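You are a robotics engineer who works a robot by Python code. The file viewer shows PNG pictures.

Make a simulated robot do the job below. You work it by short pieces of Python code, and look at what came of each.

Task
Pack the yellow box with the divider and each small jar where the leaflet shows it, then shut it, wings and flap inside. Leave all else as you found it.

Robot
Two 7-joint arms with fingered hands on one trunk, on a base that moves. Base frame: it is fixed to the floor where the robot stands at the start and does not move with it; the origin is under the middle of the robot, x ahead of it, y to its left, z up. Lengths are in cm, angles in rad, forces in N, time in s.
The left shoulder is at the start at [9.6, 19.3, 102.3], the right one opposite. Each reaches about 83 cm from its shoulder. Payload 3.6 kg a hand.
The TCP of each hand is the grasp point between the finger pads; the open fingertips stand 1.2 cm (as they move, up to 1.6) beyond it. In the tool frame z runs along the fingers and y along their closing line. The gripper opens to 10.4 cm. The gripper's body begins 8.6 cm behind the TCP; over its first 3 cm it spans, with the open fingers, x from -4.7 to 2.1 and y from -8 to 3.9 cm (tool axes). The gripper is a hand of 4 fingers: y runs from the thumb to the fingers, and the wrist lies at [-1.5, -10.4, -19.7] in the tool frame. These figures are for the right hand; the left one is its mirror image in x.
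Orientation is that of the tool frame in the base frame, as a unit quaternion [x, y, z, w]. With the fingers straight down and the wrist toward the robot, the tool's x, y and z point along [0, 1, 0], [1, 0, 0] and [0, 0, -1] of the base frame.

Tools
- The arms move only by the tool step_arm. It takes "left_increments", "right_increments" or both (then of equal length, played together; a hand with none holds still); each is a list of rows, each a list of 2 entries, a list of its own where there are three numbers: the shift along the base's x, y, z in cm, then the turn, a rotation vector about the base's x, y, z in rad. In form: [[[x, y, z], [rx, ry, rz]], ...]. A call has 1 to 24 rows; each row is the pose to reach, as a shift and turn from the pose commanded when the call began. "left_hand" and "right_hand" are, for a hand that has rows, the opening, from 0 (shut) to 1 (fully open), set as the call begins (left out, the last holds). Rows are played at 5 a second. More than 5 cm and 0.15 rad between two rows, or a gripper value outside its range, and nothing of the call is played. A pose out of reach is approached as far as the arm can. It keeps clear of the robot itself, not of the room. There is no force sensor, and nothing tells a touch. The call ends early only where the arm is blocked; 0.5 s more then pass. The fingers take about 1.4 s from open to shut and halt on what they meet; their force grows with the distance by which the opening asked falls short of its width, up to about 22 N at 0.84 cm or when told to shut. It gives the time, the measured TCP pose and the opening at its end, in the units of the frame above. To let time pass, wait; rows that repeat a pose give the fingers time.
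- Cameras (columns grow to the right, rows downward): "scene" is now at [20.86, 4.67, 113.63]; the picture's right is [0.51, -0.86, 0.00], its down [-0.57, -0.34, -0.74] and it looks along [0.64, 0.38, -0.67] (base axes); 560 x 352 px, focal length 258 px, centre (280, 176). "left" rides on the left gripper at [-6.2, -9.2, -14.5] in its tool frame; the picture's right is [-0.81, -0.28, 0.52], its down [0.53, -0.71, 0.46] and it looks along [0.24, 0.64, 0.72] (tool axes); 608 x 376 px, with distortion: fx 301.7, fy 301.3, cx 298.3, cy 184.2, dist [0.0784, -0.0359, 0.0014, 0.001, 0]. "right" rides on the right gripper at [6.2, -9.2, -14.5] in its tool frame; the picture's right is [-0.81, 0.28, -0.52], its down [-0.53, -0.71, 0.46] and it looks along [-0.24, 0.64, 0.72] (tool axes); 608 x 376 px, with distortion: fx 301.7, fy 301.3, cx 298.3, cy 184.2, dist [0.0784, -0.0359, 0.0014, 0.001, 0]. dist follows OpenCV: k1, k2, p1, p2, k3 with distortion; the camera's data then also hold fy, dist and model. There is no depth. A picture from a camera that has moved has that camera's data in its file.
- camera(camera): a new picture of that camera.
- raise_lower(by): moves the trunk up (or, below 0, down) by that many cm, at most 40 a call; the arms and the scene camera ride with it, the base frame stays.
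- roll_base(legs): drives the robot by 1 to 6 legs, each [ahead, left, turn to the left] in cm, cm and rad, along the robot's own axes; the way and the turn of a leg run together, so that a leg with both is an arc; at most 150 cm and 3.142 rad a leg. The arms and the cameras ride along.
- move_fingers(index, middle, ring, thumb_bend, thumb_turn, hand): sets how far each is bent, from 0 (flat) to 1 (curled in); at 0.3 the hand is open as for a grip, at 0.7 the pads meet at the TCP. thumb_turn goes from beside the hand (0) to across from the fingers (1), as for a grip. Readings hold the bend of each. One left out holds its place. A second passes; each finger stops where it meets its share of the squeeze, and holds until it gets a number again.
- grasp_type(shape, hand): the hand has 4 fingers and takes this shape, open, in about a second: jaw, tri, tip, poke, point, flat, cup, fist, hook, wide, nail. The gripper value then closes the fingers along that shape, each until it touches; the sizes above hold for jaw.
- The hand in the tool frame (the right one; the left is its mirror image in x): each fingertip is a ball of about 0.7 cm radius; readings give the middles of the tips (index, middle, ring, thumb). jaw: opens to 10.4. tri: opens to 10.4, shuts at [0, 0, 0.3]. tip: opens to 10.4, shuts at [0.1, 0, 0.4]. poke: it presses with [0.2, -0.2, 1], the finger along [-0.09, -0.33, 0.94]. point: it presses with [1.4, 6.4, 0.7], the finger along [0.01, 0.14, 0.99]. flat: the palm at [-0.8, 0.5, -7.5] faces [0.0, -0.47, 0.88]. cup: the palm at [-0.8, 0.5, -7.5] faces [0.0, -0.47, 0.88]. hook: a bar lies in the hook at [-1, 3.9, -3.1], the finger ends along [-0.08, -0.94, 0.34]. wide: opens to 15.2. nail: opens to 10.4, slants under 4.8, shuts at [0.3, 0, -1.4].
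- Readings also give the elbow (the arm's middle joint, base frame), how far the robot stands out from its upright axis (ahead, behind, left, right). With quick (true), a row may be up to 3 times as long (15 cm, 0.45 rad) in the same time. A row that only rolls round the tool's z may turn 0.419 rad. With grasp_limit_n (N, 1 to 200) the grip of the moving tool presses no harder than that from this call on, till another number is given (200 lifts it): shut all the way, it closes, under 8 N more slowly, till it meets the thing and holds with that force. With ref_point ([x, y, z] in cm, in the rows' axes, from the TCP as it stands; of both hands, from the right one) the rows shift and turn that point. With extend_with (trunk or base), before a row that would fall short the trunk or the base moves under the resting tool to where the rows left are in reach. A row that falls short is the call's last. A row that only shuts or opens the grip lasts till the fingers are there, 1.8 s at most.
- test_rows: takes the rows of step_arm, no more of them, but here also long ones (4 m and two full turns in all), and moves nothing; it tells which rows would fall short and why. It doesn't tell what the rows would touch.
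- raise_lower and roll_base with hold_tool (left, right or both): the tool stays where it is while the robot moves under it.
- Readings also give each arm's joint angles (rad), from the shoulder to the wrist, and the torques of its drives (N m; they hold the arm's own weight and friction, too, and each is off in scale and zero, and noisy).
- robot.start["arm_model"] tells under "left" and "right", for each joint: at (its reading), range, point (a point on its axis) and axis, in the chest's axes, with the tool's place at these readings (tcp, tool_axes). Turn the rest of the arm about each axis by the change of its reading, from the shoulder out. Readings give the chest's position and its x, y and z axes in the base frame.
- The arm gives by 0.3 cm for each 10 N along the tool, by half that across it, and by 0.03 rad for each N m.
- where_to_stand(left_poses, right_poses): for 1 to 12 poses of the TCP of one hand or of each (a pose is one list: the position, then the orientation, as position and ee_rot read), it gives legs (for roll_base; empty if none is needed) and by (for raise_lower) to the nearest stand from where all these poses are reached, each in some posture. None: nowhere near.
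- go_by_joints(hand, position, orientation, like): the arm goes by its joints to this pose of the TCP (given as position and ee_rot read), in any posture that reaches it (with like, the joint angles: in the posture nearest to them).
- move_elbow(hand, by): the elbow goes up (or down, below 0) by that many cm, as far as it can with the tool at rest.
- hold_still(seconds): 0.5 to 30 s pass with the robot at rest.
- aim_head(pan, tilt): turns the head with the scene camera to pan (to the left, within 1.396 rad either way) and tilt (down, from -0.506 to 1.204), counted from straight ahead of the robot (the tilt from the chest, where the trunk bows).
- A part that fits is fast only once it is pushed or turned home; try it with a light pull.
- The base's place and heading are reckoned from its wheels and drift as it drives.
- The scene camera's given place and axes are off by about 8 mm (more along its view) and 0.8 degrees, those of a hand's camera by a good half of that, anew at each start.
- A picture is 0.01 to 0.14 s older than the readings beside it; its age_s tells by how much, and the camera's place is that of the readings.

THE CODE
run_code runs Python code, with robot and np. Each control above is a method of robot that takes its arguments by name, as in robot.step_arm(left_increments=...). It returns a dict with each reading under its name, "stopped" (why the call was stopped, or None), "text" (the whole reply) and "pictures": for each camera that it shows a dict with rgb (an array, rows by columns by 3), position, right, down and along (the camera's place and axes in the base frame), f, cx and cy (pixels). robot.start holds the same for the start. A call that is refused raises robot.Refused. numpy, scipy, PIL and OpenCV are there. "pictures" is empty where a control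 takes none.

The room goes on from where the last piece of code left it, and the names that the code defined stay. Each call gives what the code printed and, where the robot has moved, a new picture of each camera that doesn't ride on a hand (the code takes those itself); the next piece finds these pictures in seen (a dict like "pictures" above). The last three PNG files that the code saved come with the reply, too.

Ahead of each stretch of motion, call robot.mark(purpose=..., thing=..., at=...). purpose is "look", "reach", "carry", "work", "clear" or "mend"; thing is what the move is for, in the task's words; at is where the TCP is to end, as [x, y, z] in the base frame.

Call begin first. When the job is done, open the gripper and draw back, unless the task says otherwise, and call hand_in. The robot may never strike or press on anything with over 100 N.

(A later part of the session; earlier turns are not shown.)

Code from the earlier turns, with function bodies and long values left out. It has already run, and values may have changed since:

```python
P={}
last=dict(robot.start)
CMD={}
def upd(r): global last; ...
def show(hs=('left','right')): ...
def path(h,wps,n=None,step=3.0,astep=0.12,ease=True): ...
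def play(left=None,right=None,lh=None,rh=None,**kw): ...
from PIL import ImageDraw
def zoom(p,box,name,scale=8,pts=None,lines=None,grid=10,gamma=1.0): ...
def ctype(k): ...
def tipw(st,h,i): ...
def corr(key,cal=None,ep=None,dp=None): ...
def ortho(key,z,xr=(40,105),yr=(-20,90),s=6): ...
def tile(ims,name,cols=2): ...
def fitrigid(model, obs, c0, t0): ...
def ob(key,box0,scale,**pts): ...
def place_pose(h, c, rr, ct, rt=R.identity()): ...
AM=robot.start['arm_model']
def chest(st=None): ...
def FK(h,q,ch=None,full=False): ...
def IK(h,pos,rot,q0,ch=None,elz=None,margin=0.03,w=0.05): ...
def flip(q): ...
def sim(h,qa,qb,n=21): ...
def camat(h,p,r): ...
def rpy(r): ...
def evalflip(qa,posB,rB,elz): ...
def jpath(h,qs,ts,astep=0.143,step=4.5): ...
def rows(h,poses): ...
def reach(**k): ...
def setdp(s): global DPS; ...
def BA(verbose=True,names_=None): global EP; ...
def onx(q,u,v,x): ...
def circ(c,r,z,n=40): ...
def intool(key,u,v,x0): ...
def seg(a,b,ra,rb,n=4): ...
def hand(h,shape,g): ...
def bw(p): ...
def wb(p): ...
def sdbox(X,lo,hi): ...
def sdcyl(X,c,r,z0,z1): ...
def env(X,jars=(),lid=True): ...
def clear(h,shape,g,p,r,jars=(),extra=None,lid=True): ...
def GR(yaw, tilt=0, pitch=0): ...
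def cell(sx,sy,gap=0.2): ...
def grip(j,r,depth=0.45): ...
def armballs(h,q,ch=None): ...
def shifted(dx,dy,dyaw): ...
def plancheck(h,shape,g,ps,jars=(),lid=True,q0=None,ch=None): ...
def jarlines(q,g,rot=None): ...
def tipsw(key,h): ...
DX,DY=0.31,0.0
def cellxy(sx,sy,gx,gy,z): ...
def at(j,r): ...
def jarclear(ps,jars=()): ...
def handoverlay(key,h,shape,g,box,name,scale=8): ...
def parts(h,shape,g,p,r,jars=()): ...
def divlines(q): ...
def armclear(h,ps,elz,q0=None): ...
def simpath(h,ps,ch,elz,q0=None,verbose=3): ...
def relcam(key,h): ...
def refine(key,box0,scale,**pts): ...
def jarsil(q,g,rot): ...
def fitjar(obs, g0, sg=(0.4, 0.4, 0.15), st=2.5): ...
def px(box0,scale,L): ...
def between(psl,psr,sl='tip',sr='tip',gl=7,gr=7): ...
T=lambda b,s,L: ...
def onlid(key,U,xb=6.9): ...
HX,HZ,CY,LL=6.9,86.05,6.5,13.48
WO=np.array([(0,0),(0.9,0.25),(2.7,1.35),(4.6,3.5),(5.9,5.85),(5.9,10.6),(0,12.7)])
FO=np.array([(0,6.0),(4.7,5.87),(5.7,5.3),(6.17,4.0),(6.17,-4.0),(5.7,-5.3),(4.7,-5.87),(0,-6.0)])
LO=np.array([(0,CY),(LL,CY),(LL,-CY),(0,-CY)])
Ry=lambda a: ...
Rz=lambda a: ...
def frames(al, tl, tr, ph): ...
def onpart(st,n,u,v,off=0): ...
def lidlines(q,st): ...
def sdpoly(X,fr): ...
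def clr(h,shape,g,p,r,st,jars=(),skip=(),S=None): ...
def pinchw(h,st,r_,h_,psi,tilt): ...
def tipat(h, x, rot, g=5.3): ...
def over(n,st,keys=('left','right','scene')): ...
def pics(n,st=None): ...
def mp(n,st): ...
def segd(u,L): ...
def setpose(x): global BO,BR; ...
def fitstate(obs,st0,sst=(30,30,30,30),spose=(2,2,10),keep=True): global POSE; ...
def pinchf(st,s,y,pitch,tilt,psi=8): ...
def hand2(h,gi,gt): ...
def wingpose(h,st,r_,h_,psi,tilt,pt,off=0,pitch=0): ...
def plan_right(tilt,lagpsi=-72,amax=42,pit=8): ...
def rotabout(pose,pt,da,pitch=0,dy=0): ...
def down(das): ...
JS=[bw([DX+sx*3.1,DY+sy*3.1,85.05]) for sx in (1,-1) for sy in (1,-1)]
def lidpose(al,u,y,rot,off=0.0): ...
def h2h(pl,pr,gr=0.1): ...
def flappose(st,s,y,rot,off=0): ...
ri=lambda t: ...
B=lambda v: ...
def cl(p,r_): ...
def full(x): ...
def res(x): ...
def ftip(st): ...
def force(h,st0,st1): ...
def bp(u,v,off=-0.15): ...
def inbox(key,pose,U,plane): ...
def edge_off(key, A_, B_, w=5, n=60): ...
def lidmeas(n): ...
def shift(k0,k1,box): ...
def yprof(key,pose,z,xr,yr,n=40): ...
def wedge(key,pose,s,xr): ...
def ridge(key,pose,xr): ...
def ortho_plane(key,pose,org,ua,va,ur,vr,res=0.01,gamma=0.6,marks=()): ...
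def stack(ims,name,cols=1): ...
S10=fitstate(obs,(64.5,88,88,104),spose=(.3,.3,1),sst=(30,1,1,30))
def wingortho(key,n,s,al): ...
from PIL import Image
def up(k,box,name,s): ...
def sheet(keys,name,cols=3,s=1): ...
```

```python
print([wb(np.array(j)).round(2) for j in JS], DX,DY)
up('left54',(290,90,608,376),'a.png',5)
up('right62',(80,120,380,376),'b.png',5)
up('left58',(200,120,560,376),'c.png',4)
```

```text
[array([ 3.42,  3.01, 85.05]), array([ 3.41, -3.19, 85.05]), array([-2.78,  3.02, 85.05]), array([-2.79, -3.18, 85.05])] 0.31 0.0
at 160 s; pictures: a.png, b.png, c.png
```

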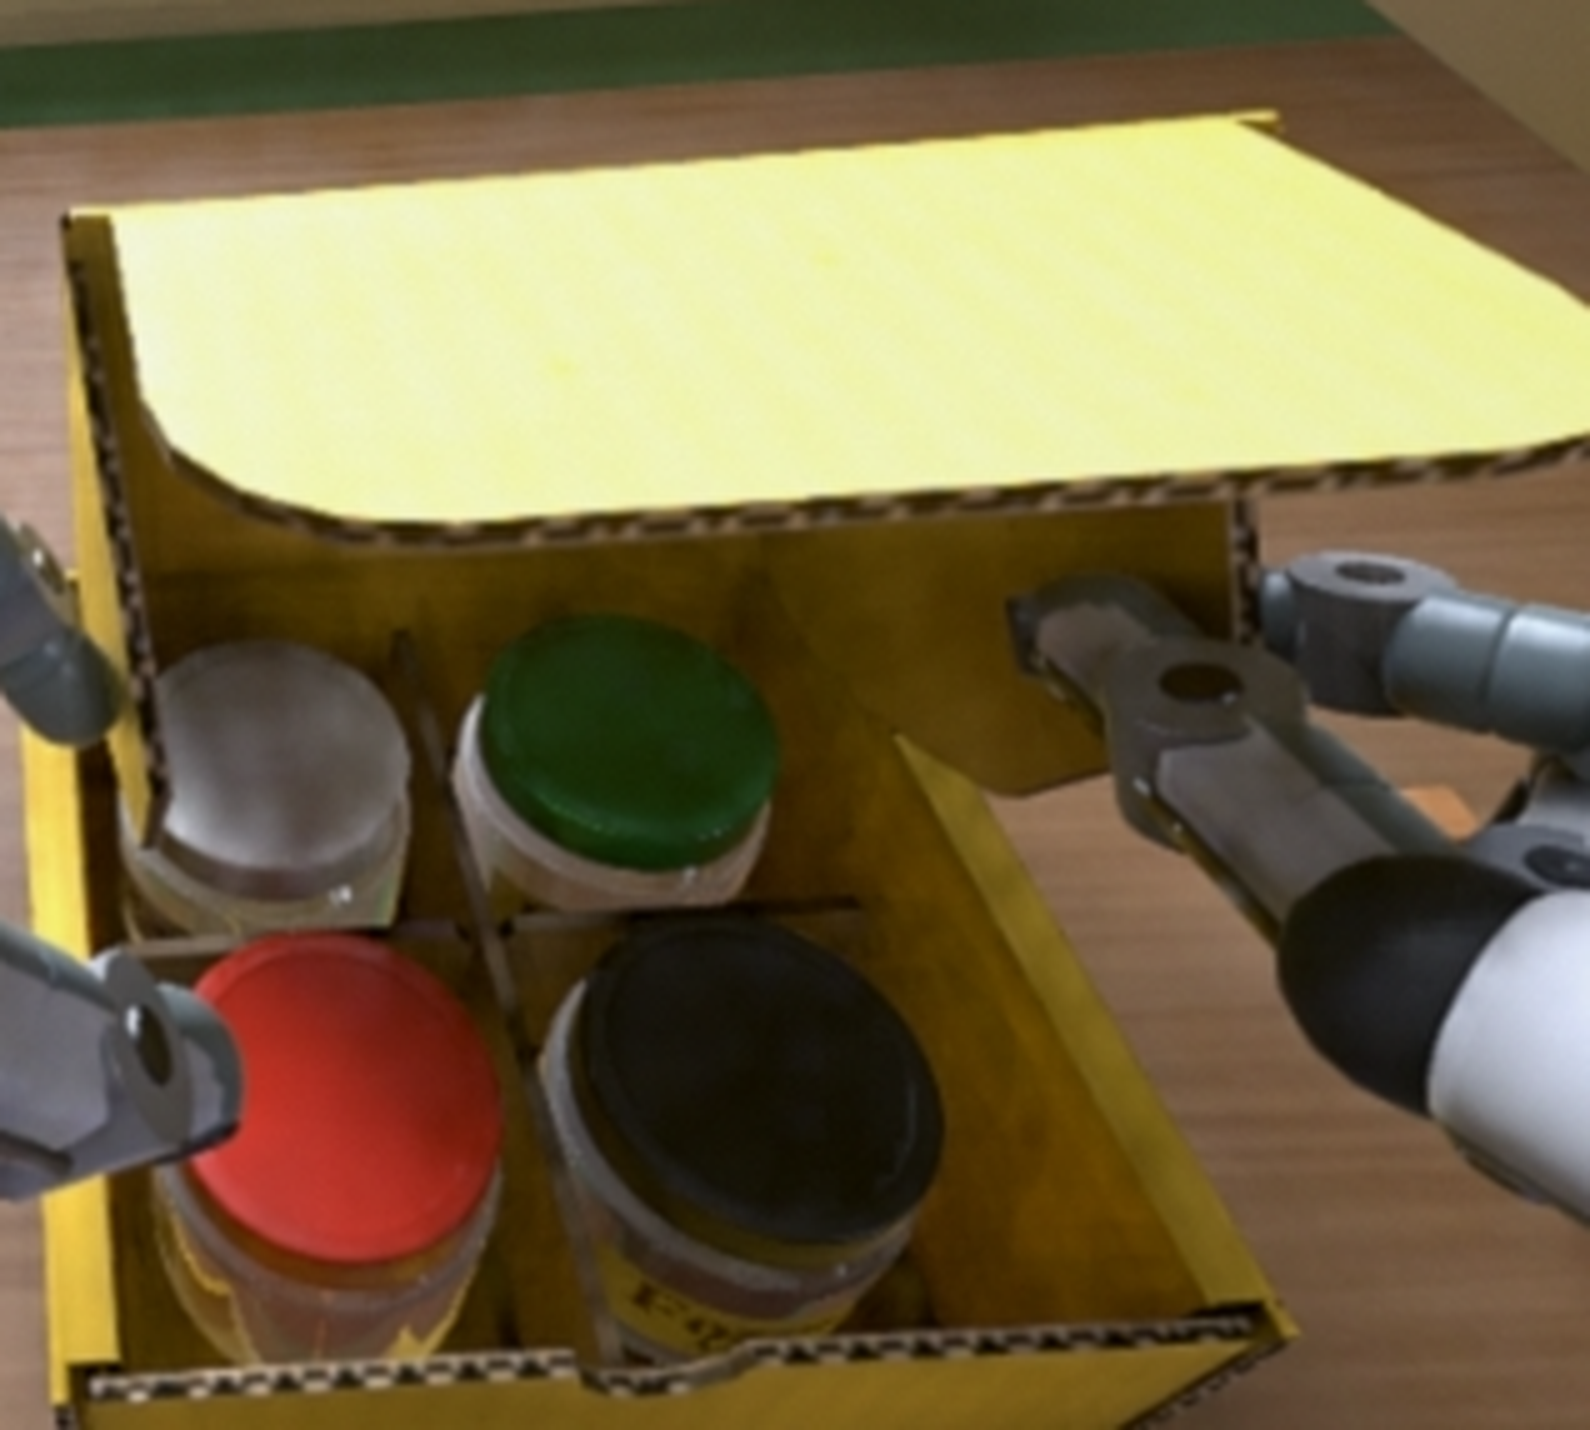

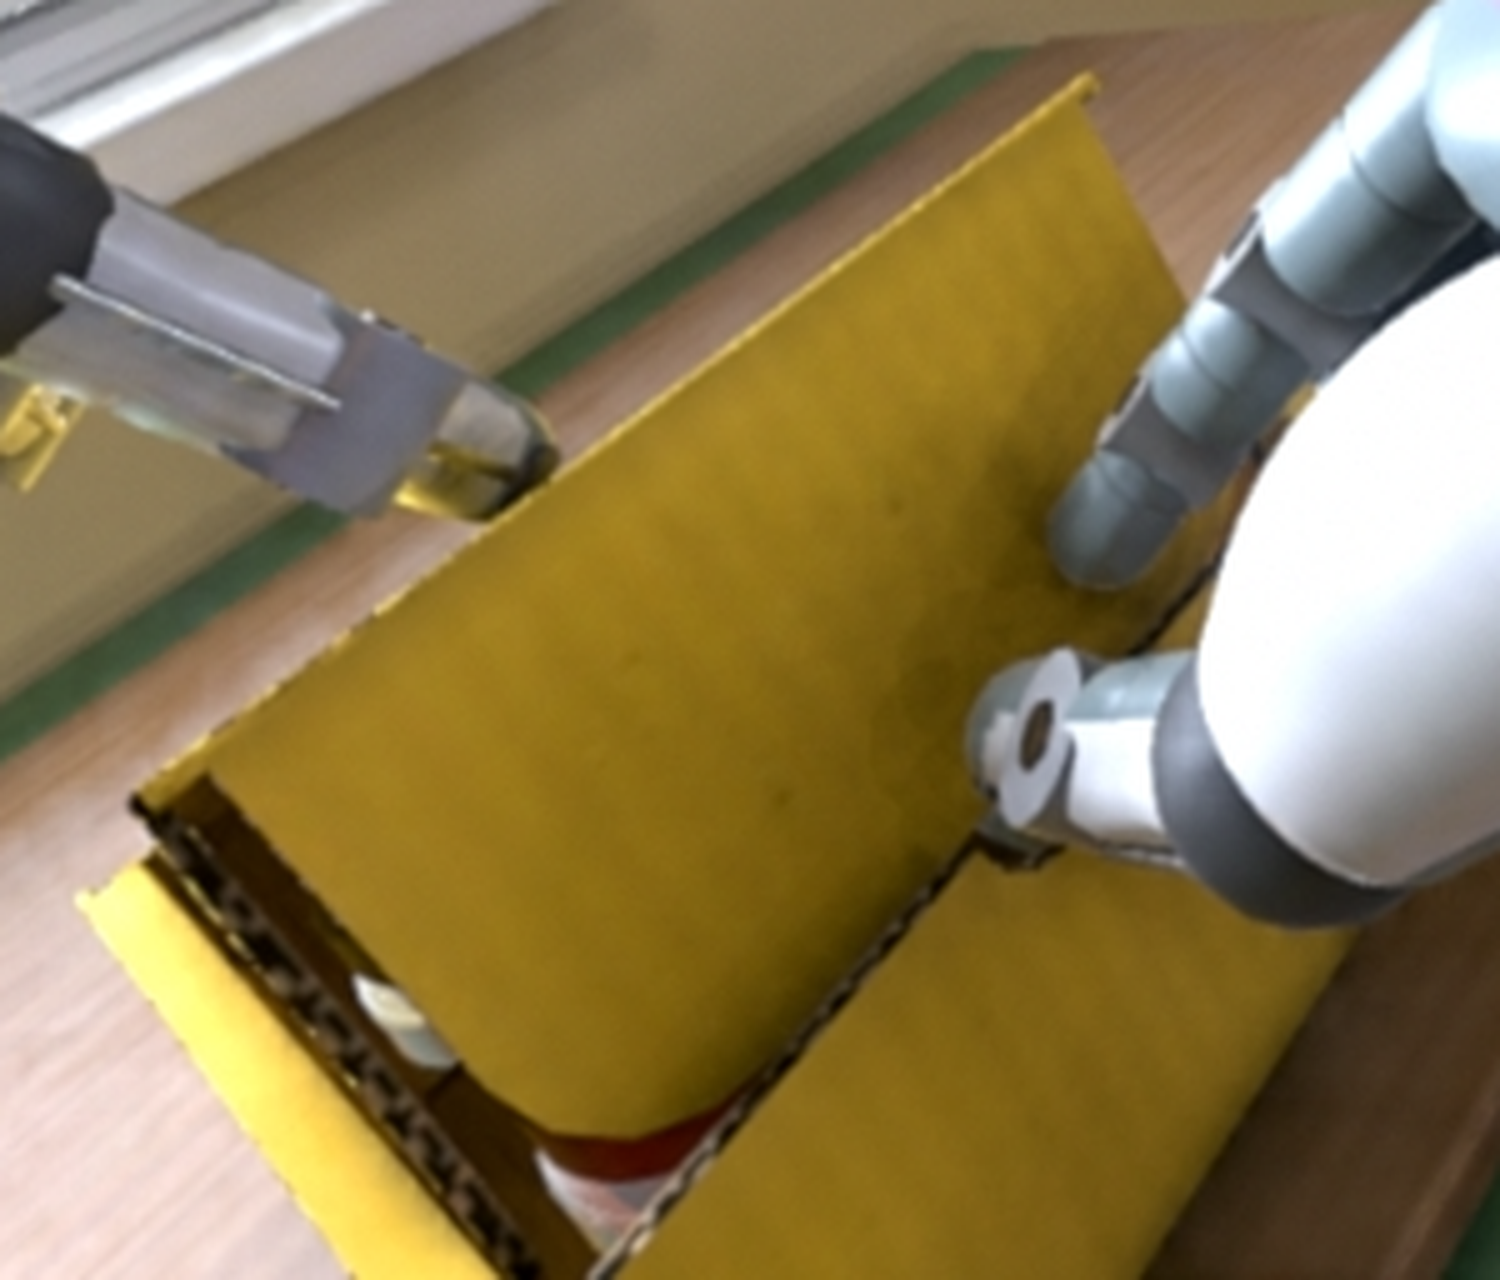

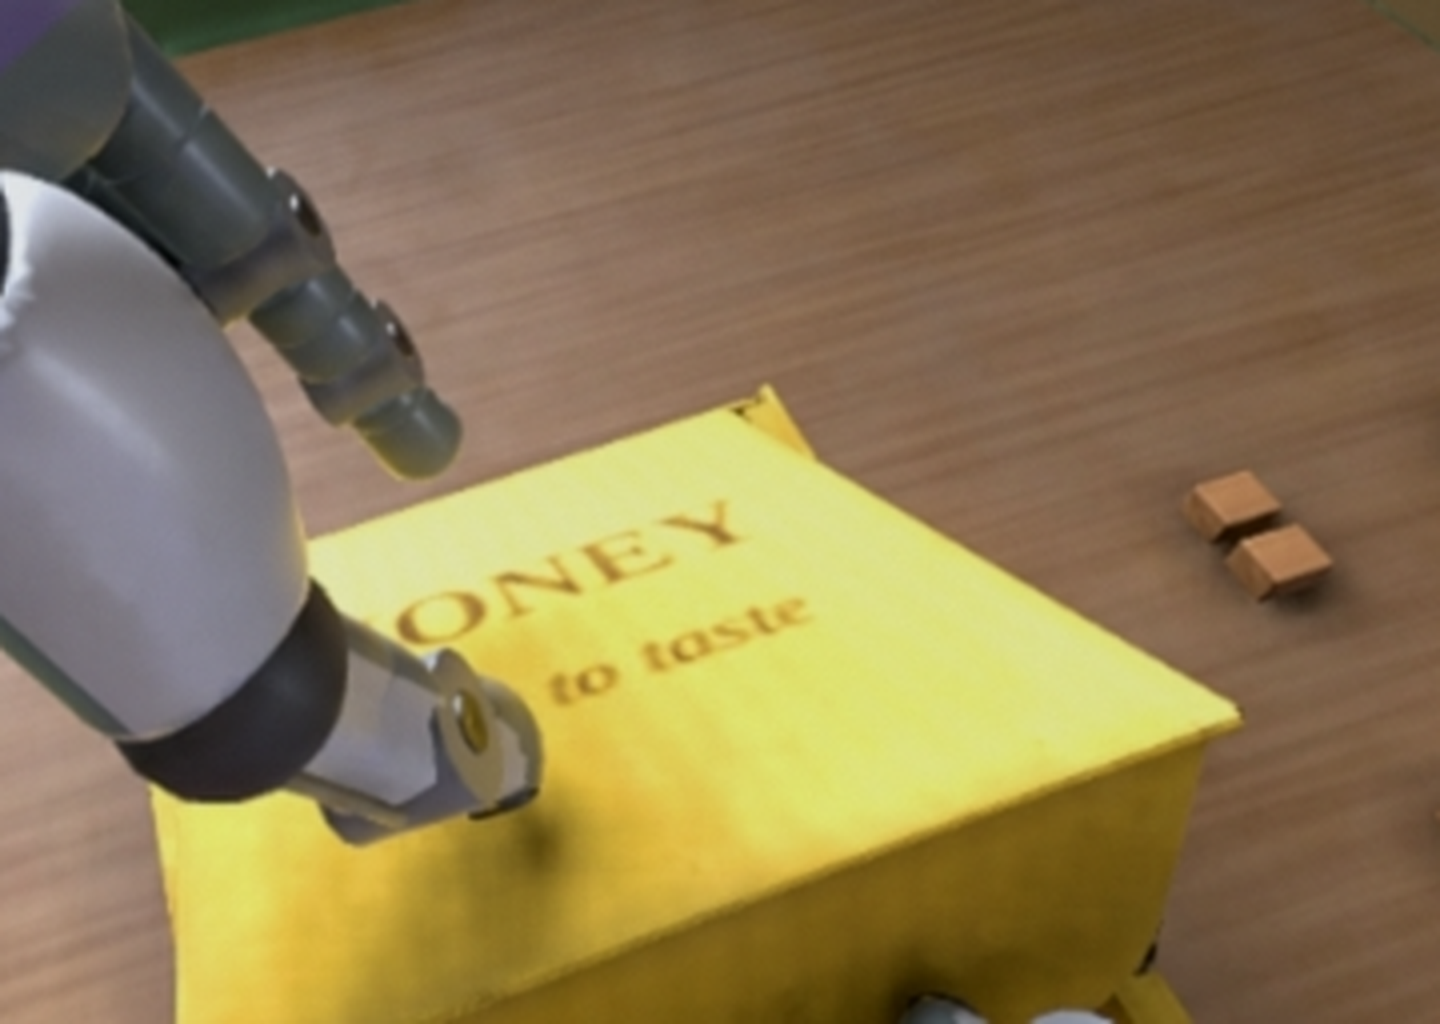

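```python
def knuck(h,gt=10.4):
    S=hand(h,'tip',gt); s=-1 if h=='left' else 1
    x=0.9; c=seg((x,-0.6,-5.8),(x,-0.4,-4.2),.72,.85,3)+seg((x,-0.4,-4.2),(x,2.2,-3.4),.85,.92)+seg((x,2.2,-3.4),(1.3,2.7,-7.8),.92,1.1,5)
    c=np.array(c); c[:,0]*=s; S[:12]=c[:12]; return S
SK=knuck('left'); print(len(SK)); print(SK[:44].round(1).tolist())
def hh(pl,Sl,pr,Sr):
    X=pl[0]+pl[1].apply(Sl[:,:3]);Y=pr[0]+pr[1].apply(Sr[:,:3])
    D=np.linalg.norm(X[:,None]-Y[None],axis=2)-Sl[:,3:4]-Sr[None,:,3]; i,j=np.unravel_index(D.argmin(),D.shape); return round(float(D.min()),1),int(i),int(j)
SR=hand('right','tip',1.3)
KN=np.array([1.0,2.2,-3.4])  # middle knuckle, left
def kpose(al,u,y,rot,off=0.0):
    st=(al,88,88,104); p=onpart(st,'lid',u,y,0.15+0.92)-rot.apply(KN)
    # raise vertically till no sphere is inside the lid
    fr=frames(*st)['lid']
    for _ in range(30):
        d=(sdpoly(p+rot.apply(SK[:,:3]),fr)-SK[:,3]); p=p+[0,0,-d.min()]
    return (p+[0,0,off],rot),int(d.argmin())
q0=np.array(last['left_joint angles'])
print(np.array(AM['left']['range']).round(2).tolist())
for yaw,tilt,pitch in [(-20,0,0),(-20,5,10),(-30,0,10),(-30,10,10),(-45,0,10),(-45,10,10),(-45,15,10),(-60,10,10)]:
    r=GR(yaw,tilt,pitch); ps,i=kpose(64.4,11.8,1.0,r); q,e=IK('left',ps[0],r,q0)
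    p,_,pts,ax=FK('left',q,None,True); c=ps[0]+r.apply(KN); tq=[np.cross((c-pts[k])/100,[0,0,45])@ax[k] for k in range(7)]
    print((yaw,tilt,pitch),ps[0].round(1),'touch',i,'wrist',(ps[0]+r.apply([1.5,-10.4,-19.7])).round(0),'h2h',hh(ps,SK,CMD['right'],SR),clr('left','tip',10,*ps,S10,JS,skip=[('lid',range(34))],S=SK),'\n    q',q.round(2),round(e,2),'tq',np.round(tq,1))
print(last['left_joint torques'], P['left58']['state']['left_joint torques'])
```

```text
68
[[-0.9, -0.6, -5.8, 0.7], [-0.9, -0.5, -5.0, 0.8], [-0.9, -0.4, -4.2, 0.8], [-0.9, -0.4, -4.2, 0.8], [-0.9, 0.5, -3.9, 0.9], [-0.9, 1.3, -3.7, 0.9], [-0.9, 2.2, -3.4, 0.9], [-0.9, 2.2, -3.4, 0.9], [-1.0, 2.3, -4.5, 1.0], [-1.1, 2.4, -5.6, 1.0], [-1.2, 2.6, -6.7, 1.1], [-1.3, 2.7, -7.8, 1.1], [1.0, -0.6, -5.8, 0.7], [1.0, -0.4, -4.2, 0.8], [1.0, -0.4, -4.2, 0.8], [1.0, 0.5, -3.9, 0.9], [1.0, 1.3, -3.7, 0.9], [1.0, 2.2, -3.4, 0.9], [1.0, 2.2, -3.4, 0.9], [1.1, 2.3, -4.5, 1.0], [1.2, 2.4, -5.6, 1.0], [1.4, 2.6, -6.7, 1.1], [1.5, 2.7, -7.8, 1.1], [2.8, -0.6, -5.8, 0.7], [2.8, -0.4, -4.2, 0.8], [2.8, -0.4, -4.2, 0.8], [2.8, 0.5, -3.9, 0.9], [2.8, 1.3, -3.7, 0.9], [2.8, 2.2, -3.4, 0.9], [2.8, 2.2, -3.4, 0.9], [2.9, 2.3, -4.5, 1.0], [3.0, 2.4, -5.6, 1.0], [3.2, 2.6, -6.7, 1.1], [3.3, 2.7, -7.8, 1.1], [-0.0, -5.9, 0.3, 0.8], [-0.0, -5.7, -0.5, 0.9], [-0.0, -5.6, -1.4, 1.0], [-0.0, -5.6, -1.4, 1.0], [-0.1, -5.3, -2.6, 1.0], [-0.1, -5.0, -3.8, 1.2], [-0.2, -4.7, -5.0, 1.2], [-0.2, -4.7, -5.0, 1.5], [-0.2, -4.2, -6.2, 1.6], [-0.3, -3.7, -7.5, 1.7]]
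[[-1.15, 2.97], [-0.4, 2.57], [-2.57, 2.57], [0.03, 2.51], [-2.86, 2.86], [-2.01, 2.01], [-3.0, 3.0]]
(-20, 0, 0) [52.1 25.3 89.2] touch 5 wrist [ 43.  30. 109.] h2h (0.5, 35, 41) [(-0.01, 'flap', 5), (2.38, 'wL', 24), (3.7, 'lid', 41)] 
    q [-0.39  2.54  1.22  2.25  1.25 -1.1   1.42] 0.0 tq [17.9 -4.  15.6 -6.7 -4.9  1.   0.1]
(-20, 5, 10) [51.5 25.2 89.4] touch 6 wrist [ 46.  31. 110.] h2h (0.3, 34, 41) [(0.07, 'flap', 5), (2.37, 'wL', 24), (3.85, 'lid', 41)] 
    q [-0.39  2.54  1.23  2.12  1.53 -1.07  1.24] 0.0 tq [17.9 -3.9 15.6 -6.7 -3.2  2.3  0.1]
(-30, 0, 10) [51.6 26.  89.6] touch 6 wrist [ 46.  31. 111.] h2h (2.1, 34, 41) [(0.11, 'flap', 6), (2.53, 'wL', 24), (3.77, 'lid', 41)] 
    q [-0.39  2.53  1.25  2.11  1.55 -1.07  1.  ] 0.0 tq [17.9 -3.9 15.6 -6.7 -3.1  2.5  0.1]
(-30, 10, 10) [51.4 25.4 89.5] touch 6 wrist [ 48.  33. 110.] h2h (1.5, 34, 41) [(0.11, 'flap', 5), (2.03, 'wL', 24), (3.51, 'lid', 41)] 
    q [-0.47  2.45  1.29  2.09  1.61 -1.    0.97] 0.0 tq [17.9 -3.4 16.7 -5.8 -2.1  3.9  0.1]
(-45, 0, 10) [51.9 26.7 89.8] touch 6 wrist [ 48.  33. 111.] h2h (4.0, 6, 2) [(-0.01, 'flap', 6), (2.66, 'wL', 24), (2.89, 'lid', 38)] 
    q [-0.47  2.47  1.31  2.07  1.64 -1.05  0.63] 0.0 tq [17.9 -3.4 16.5 -6.  -2.   3.6  0.1]
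(-45, 10, 10) [51.5 26.3 89.7] touch 6 wrist [ 50.  35. 110.] h2h (3.7, 34, 41) [(0.0, 'flap', 6), (2.16, 'wL', 24), (2.9, 'lid', 38)] 
    q [-0.57  2.41  1.39  2.02  1.74 -1.03  0.57] 0.0 tq [17.9 -2.7 17.3 -4.8 -0.6  4.5  0.1]
(-45, 15, 10) [51.3 26.  89.7] touch 6 wrist [ 51.  36. 110.] h2h (3.5, 34, 41) [(0.01, 'flap', 6), (1.93, 'wL', 24), (2.81, 'lid', 39)] 
    q [-0.63  2.39  1.43  1.99  1.8  -1.02  0.55] 0.0 tq [17.9 -2.3 17.6 -4.2  0.1  4.9  0.1]
(-60, 10, 10) [51.8 27.  89.8] touch 6 wrist [ 53.  35. 110.] h2h (4.2, 6, 2) [(-0.01, 'flap', 6), (1.7, 'lid', 38), (2.47, 'wL', 38)] 
    q [-0.68  2.41  1.51  1.92  1.87 -1.12  0.2 ] 0.0 tq [17.9 -1.9 17.5 -3.7  0.9  4.5  0.1]
[7.01, 4.5, 3.83, 1.86, 0.17, -0.15, -0.12] [12.49, 3.01, 8.03, -1.81, -0.51, 0.39, 0.2]
at 160 s; pictures: none, as the robot has not moved
```

```python
KN=np.array([-0.9,2.2,-3.4])
for gt in (6.6,10.4):
    SK=knuck('left',gt)
    for ang in [(-45,10,5),(-55,10,5),(-45,12,0)]:
        r=GR(*ang); ps,i=kpose(64.4,11.8,0.8,r); q,e=IK('left',ps[0],r,q0)
        print(gt,ang,ps[0].round(1),'touch',i,'h2h',hh(ps,SK,CMD['right'],SR),clr('left','tip',10,*ps,S10,JS,skip=[('lid',range(34)),('flap',range(12))],S=SK),q.round(2))
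        for al,ph in((72,100),(80,97),(90,90)):
            r2=GR(ang[0],ang[1]*(90-al)/25.6,ang[2]); ps,i=kpose(al,11.8,0.8,r2); q,e=IK('left',ps[0],r2,q)
            print('     ',al,ps[0].round(1),'touch',i,'h2h',hh(ps,SK,CMD['right'],SR),clr('left','tip',10,*ps,(al,88,88,ph),JS,skip=[('lid',range(34)),('flap',range(12))],S=SK),q.round(2),round(e,2))
```

```text
6.6 (-45, 10, 5) [53.  27.2 88.8] touch 6 h2h (4.0, 34, 36) [(0.63, 'flap', 34), (0.69, 'lid', 38), (1.26, 'wL', 24)] [-0.58  2.35  1.35  2.04  1.69 -0.93  0.53]
      72 [52.4 27.3 87.4] touch 6 h2h (3.4, 6, 0) [(0.72, 'lid', 38), (0.73, 'flap', 38), (0.91, 'front', 34)] [-0.58  2.35  1.33  2.09  1.59 -0.92  0.6 ] 0.0
      80 [52.  27.4 85.9] touch 6 h2h (2.0, 5, 34) [(0.49, 'front', 34), (0.71, 'wallL', 34), (0.84, 'lid', 38)] [-0.59  2.36  1.3   2.14  1.48 -0.92  0.66] 0.0
      90 [51.8 27.6 83.9] touch 6 h2h (0.7, 67, 67) [(0.67, 'front', 34), (0.73, 'wallL', 36), (1.05, 'lid', 36)] [-0.61  2.38  1.27  2.18  1.34 -0.93  0.74] 0.0
6.6 (-55, 10, 5) [53.3 27.5 89.6] touch 38 h2h (5.1, 34, 35) [(-0.0, 'lid', 38), (0.01, 'flap', 34), (0.72, 'wL', 36)] [-0.67  2.35  1.47  1.95  1.81 -1.01  0.25]
      72 [52.8 27.5 87.9] touch 38 h2h (3.7, 6, 0) [(-0.0, 'lid', 38), (0.07, 'flap', 34), (0.74, 'wL', 38)] [-0.68  2.34  1.44  2.01  1.71 -0.98  0.3 ] 0.0
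      80 [52.4 27.6 86. ] touch 38 h2h (2.1, 6, 34) [(-0.48, 'front', 34), (-0.42, 'wallL', 34), (-0.0, 'lid', 38)] [-0.69  2.34  1.41  2.07  1.6  -0.95  0.36] 0.0
      90 [52.2 27.7 83.9] touch 6 h2h (1.1, 5, 34) [(-0.36, 'front', 36), (-0.36, 'wallL', 36), (0.14, 'lid', 36)] [-0.71  2.35  1.37  2.12  1.46 -0.94  0.44] 0.0
6.6 (-45, 12, 0) [53.1 26.9 88.6] touch 6 h2h (3.7, 34, 35) [(0.42, 'flap', 34), (0.48, 'lid', 39), (0.98, 'wL', 24)] [-0.6   2.29  1.33  2.08  1.65 -0.82  0.54]
      72 [52.5 27.  87.2] touch 6 h2h (3.1, 67, 67) [(0.37, 'front', 34), (0.52, 'flap', 34), (0.65, 'lid', 39)] [-0.6   2.3   1.31  2.14  1.52 -0.82  0.62] 0.0
      80 [52.2 27.2 85.7] touch 6 h2h (1.2, 67, 67) [(0.33, 'front', 34), (0.61, 'wallL', 35), (0.74, 'flap', 38)] [-0.6   2.31  1.28  2.19  1.39 -0.83  0.71] 0.0
      90 [52.  27.3 83.7] touch 6 h2h (-0.5, 67, 67) [(0.47, 'front', 34), (0.63, 'wallL', 38), (0.84, 'flap', 34)] [-0.63  2.34  1.26  2.23  1.22 -0.87  0.81] 0.0
10.4 (-45, 10, 5) [53.  27.2 88.8] touch 6 h2h (4.7, 6, 0) [(0.99, 'flap', 13), (1.15, 'lid', 39), (1.26, 'wL', 24)] [-0.58  2.35  1.35  2.04  1.69 -0.93  0.53]
      72 [52.4 27.3 87.4] touch 6 h2h (3.4, 6, 0) [(1.14, 'flap', 13), (1.33, 'wL', 24), (1.35, 'lid', 39)] [-0.58  2.35  1.33  2.09  1.59 -0.92  0.6 ] 0.0
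      80 [52.  27.4 85.9] touch 6 h2h (2.0, 5, 34) [(1.31, 'flap', 13), (1.41, 'wL', 24), (1.5, 'lid', 38)] [-0.59  2.36  1.3   2.14  1.48 -0.92  0.66] 0.0
      90 [51.8 27.6 83.9] touch 6 h2h (0.7, 67, 67) [(1.05, 'front', 4), (1.15, 'jar2', 17), (1.31, 'wallL', 38)] [-0.61  2.38  1.27  2.18  1.34 -0.93  0.74] 0.0
10.4 (-55, 10, 5) [53.3 27.5 88.8] touch 6 h2h (4.7, 6, 0) [(0.46, 'lid', 39), (0.74, 'flap', 39), (1.15, 'wL', 39)] [-0.68  2.35  1.46  1.96  1.8  -0.99  0.25]
      72 [52.8 27.5 87.4] touch 6 h2h (3.4, 6, 0) [(0.62, 'lid', 38), (0.95, 'flap', 39), (1.06, 'wallL', 34)] [-0.68  2.34  1.43  2.02  1.71 -0.96  0.3 ] 0.0
      80 [52.4 27.6 85.9] touch 6 h2h (2.1, 6, 34) [(0.59, 'wallL', 35), (0.63, 'front', 34), (0.74, 'lid', 38)] [-0.69  2.34  1.4   2.07  1.6  -0.95  0.36] 0.0
      90 [52.2 27.7 83.9] touch 6 h2h (1.1, 5, 34) [(0.3, 'wallL', 36), (0.31, 'front', 36), (0.96, 'lid', 38)] [-0.7   2.35  1.36  2.12  1.46 -0.93  0.44] 0.0
10.4 (-45, 12, 0) [53.1 26.9 88.6] touch 6 h2h (4.7, 34, 36) [(0.84, 'lid', 41), (0.86, 'flap', 13), (0.98, 'wL', 24)] [-0.6   2.29  1.33  2.08  1.65 -0.82  0.54]
      72 [52.5 27.  87.2] touch 6 h2h (3.1, 67, 67) [(0.97, 'flap', 13), (1.06, 'wL', 24), (1.1, 'lid', 39)] [-0.6   2.3   1.31  2.14  1.52 -0.82  0.62] 0.0
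      80 [52.2 27.2 85.7] touch 6 h2h (1.2, 67, 67) [(1.11, 'flap', 13), (1.15, 'wL', 24), (1.31, 'lid', 39)] [-0.6   2.31  1.28  2.19  1.39 -0.83  0.71] 0.0
      90 [52.  27.3 83.7] touch 6 h2h (-0.5, 67, 67) [(0.89, 'front', 4), (1.13, 'wallL', 38), (1.15, 'jar2', 17)] [-0.63  2.34  1.26  2.23  1.22 -0.87  0.81] 0.0
at 160 s; pictures: none, as the robot has not moved
```

```python
SK=knuck('left',10.4); rK=GR(-42,10,7); K0,i=kpose(64.4,11.8,0.6,rK); print(K0[0].round(2),i,hh(K0,SK,CMD['right'],SR),clr('left','tip',10,*K0,S10,JS,skip=[('lid',range(34)),('flap',range(12))],S=SK))
hov=(K0[0]+[0.6,0,5.0],rK)
pl=path('left',[(np.array([57.6,27.0,93.3]),GR(-5,25,1)),hov],step=2.5)
S0=hand2('left',0.3,6.6)
for p in pl: print(p[0].round(1),clr('left','tip',0,*p,S10,JS,S=S0)[:2],hh(p,S0,CMD['right'],SR))
ok=reach(left=pl); print(ok)
if ok and min(clr('left','tip',0,*p,S10,JS,S=S0)[0][0] for p in pl[2:])>0.2:
    robot.mark(purpose='mend',thing='lid of the yellow box (tight fit: change to a knuckle press)',at=K0[0].round(1).tolist())
    play(left=pl)
    upd(robot.move_fingers(index=1.0,thumb_bend=0.3,hand='left'))
    show(['left','right']); pics(63); print(lidmeas(62),lidmeas(63))
    for c in ('left','right','scene'): up(c+'63',(0,0,P[c+'63']['rgb'].shape[1],P[c+'63']['rgb'].shape[0]),f'v_{c}.png',2)
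```

```text
[52.8  27.01 88.9 ] 6 (4.5, 34, 38) [(0.91, 'flap', 13), (1.34, 'wL', 24), (1.51, 'lid', 39)]
[58.  26.9 92.3] [(-0.07, 'lid', 34), (0.68, 'flap', 34)] (5.2, 34, 34)
[57.5 27.  93.3] [(0.66, 'lid', 34), (0.72, 'flap', 34)] (5.9, 34, 34)
[56.9 27.  93.5] [(0.61, 'flap', 34), (0.61, 'lid', 34)] (5.9, 34, 35)
[56.2 27.  93.7] [(0.71, 'flap', 34), (0.71, 'lid', 34)] (6.0, 34, 35)
[55.5 27.  93.8] [(0.97, 'flap', 34), (0.97, 'lid', 34)] (6.0, 34, 36)
[54.8 27.  93.8] [(1.28, 'flap', 34), (1.28, 'lid', 34)] (6.1, 34, 38)
[54.2 27.  93.9] [(1.53, 'lid', 0), (1.58, 'flap', 34)] (6.1, 34, 41)
[53.7 27.  93.9] [(1.29, 'lid', 0), (1.47, 'flap', 0)] (6.1, 34, 41)
[53.4 27.  93.9] [(1.12, 'lid', 0), (1.2, 'flap', 0)] (6.0, 0, 34)
every row is in reach
left fingertips at the last pose, as now bent (base frame): [[53.4, 26.2, 93.5], [55.0, 28.0, 99.5], [56.1, 29.5, 100.0], [50.7, 28.9, 94.5]]
True
t 163.6 stopped None
left [53.33 27.03 93.93] rpy [-10.08   6.76 -42.01] cmd [53.4  27.01 93.9 ] gap 4.07 fingers elbow [36.47, 61.46, 114.36] 
   q [-0.412, 2.396, 1.316, 1.962, 1.861, -0.984, 0.531] tips [[-0.79, 0.46, 0.58], [0.73, -0.15, -5.83], [2.59, -0.41, -6.61], [0.28, -4.96, 0.4]]
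right [50.3  22.9  87.63] rpy [ 59.27 -12.11 -68.42] cmd [50.43 23.04 87.59] gap 1.16 tip elbow [25.95, 7.59, 73.43] 
   q [0.972, -0.03, -1.127, 2.332, -1.159, -1.974, 1.784] tips [[-0.07, 1.34, 0.46], [-0.86, -0.43, -4.76], [-2.48, -0.68, -5.45], [-0.02, -1.41, 0.29]]
{'lid': 0.05, 'bottom': 0.5, 'hinge': 0.3} {'lid': -1.72, 'bottom': -0.27, 'hinge': -0.53}
at 164 s; pictures: scene, v_left.png, v_right.png, v_scene.png
```

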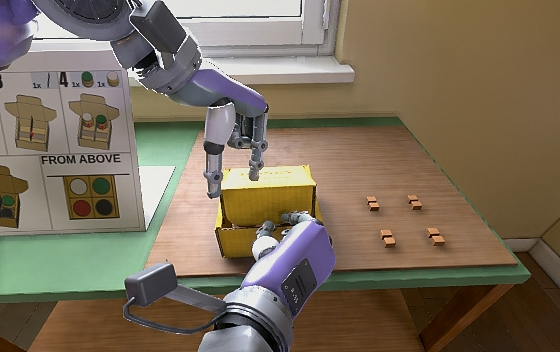

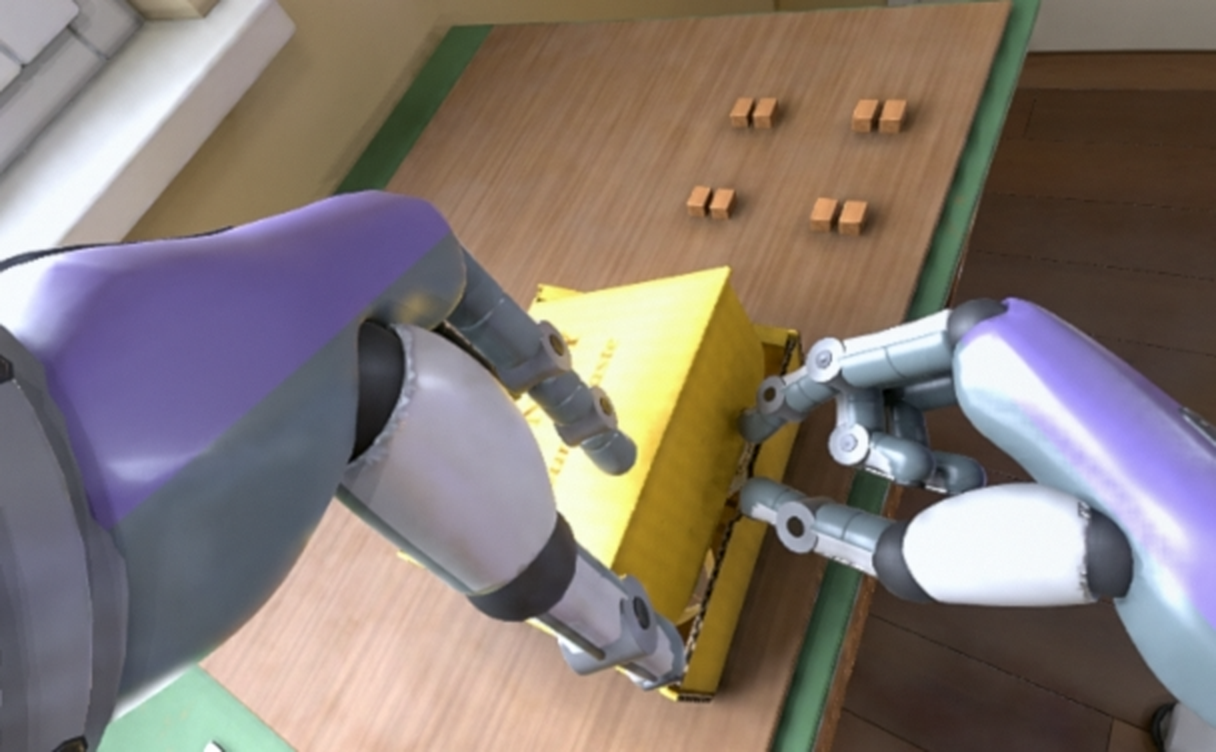

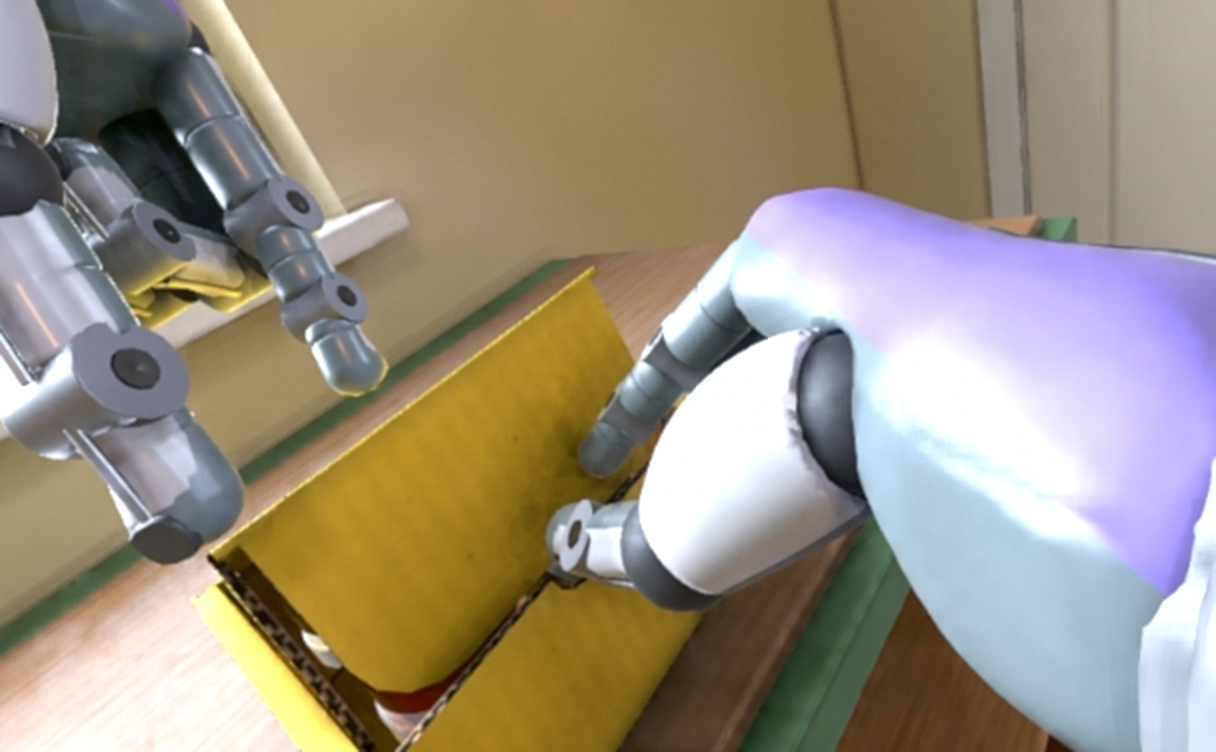

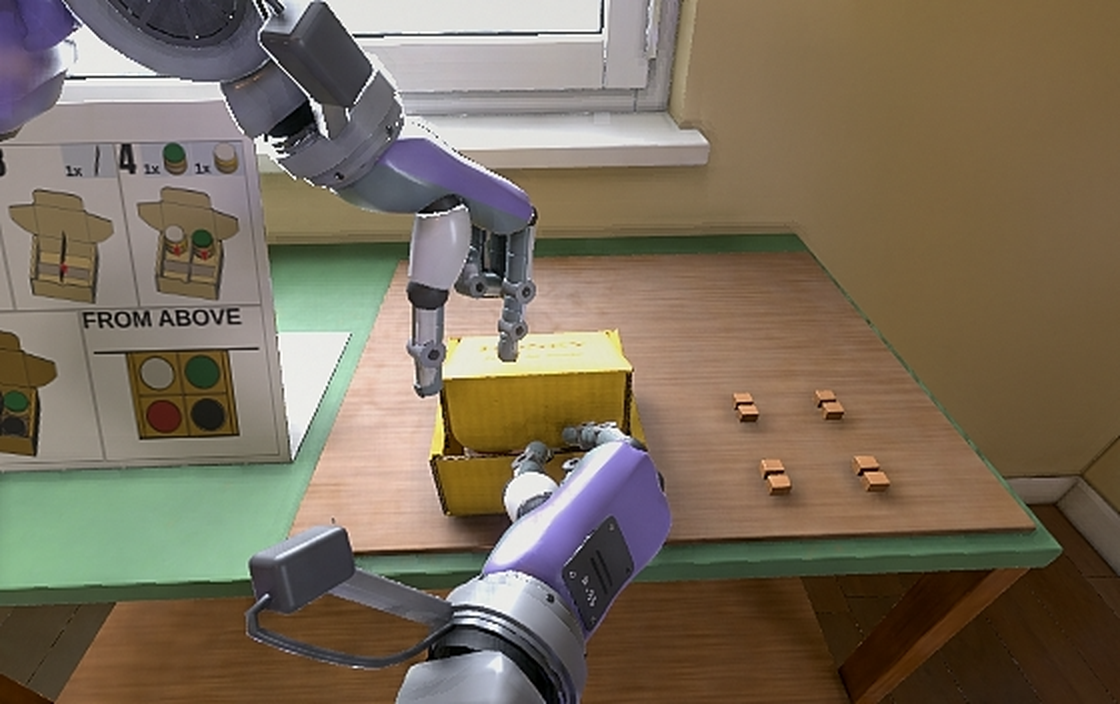

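```python
zoom(P['left63'],(300,140,440,360),'a.png',7,gamma=0.7)
zoom(P['right63'],(170,240,330,376),'b.png',9,gamma=0.7)
zoom(P['right62'],(170,240,330,376),'c.png',9,gamma=0.7)
print(last['left_bend'])
```

```text
[0.69, 1.0, 1.0, 0.35, 1.0]
at 164 s; pictures: a.png, b.png, c.png
```

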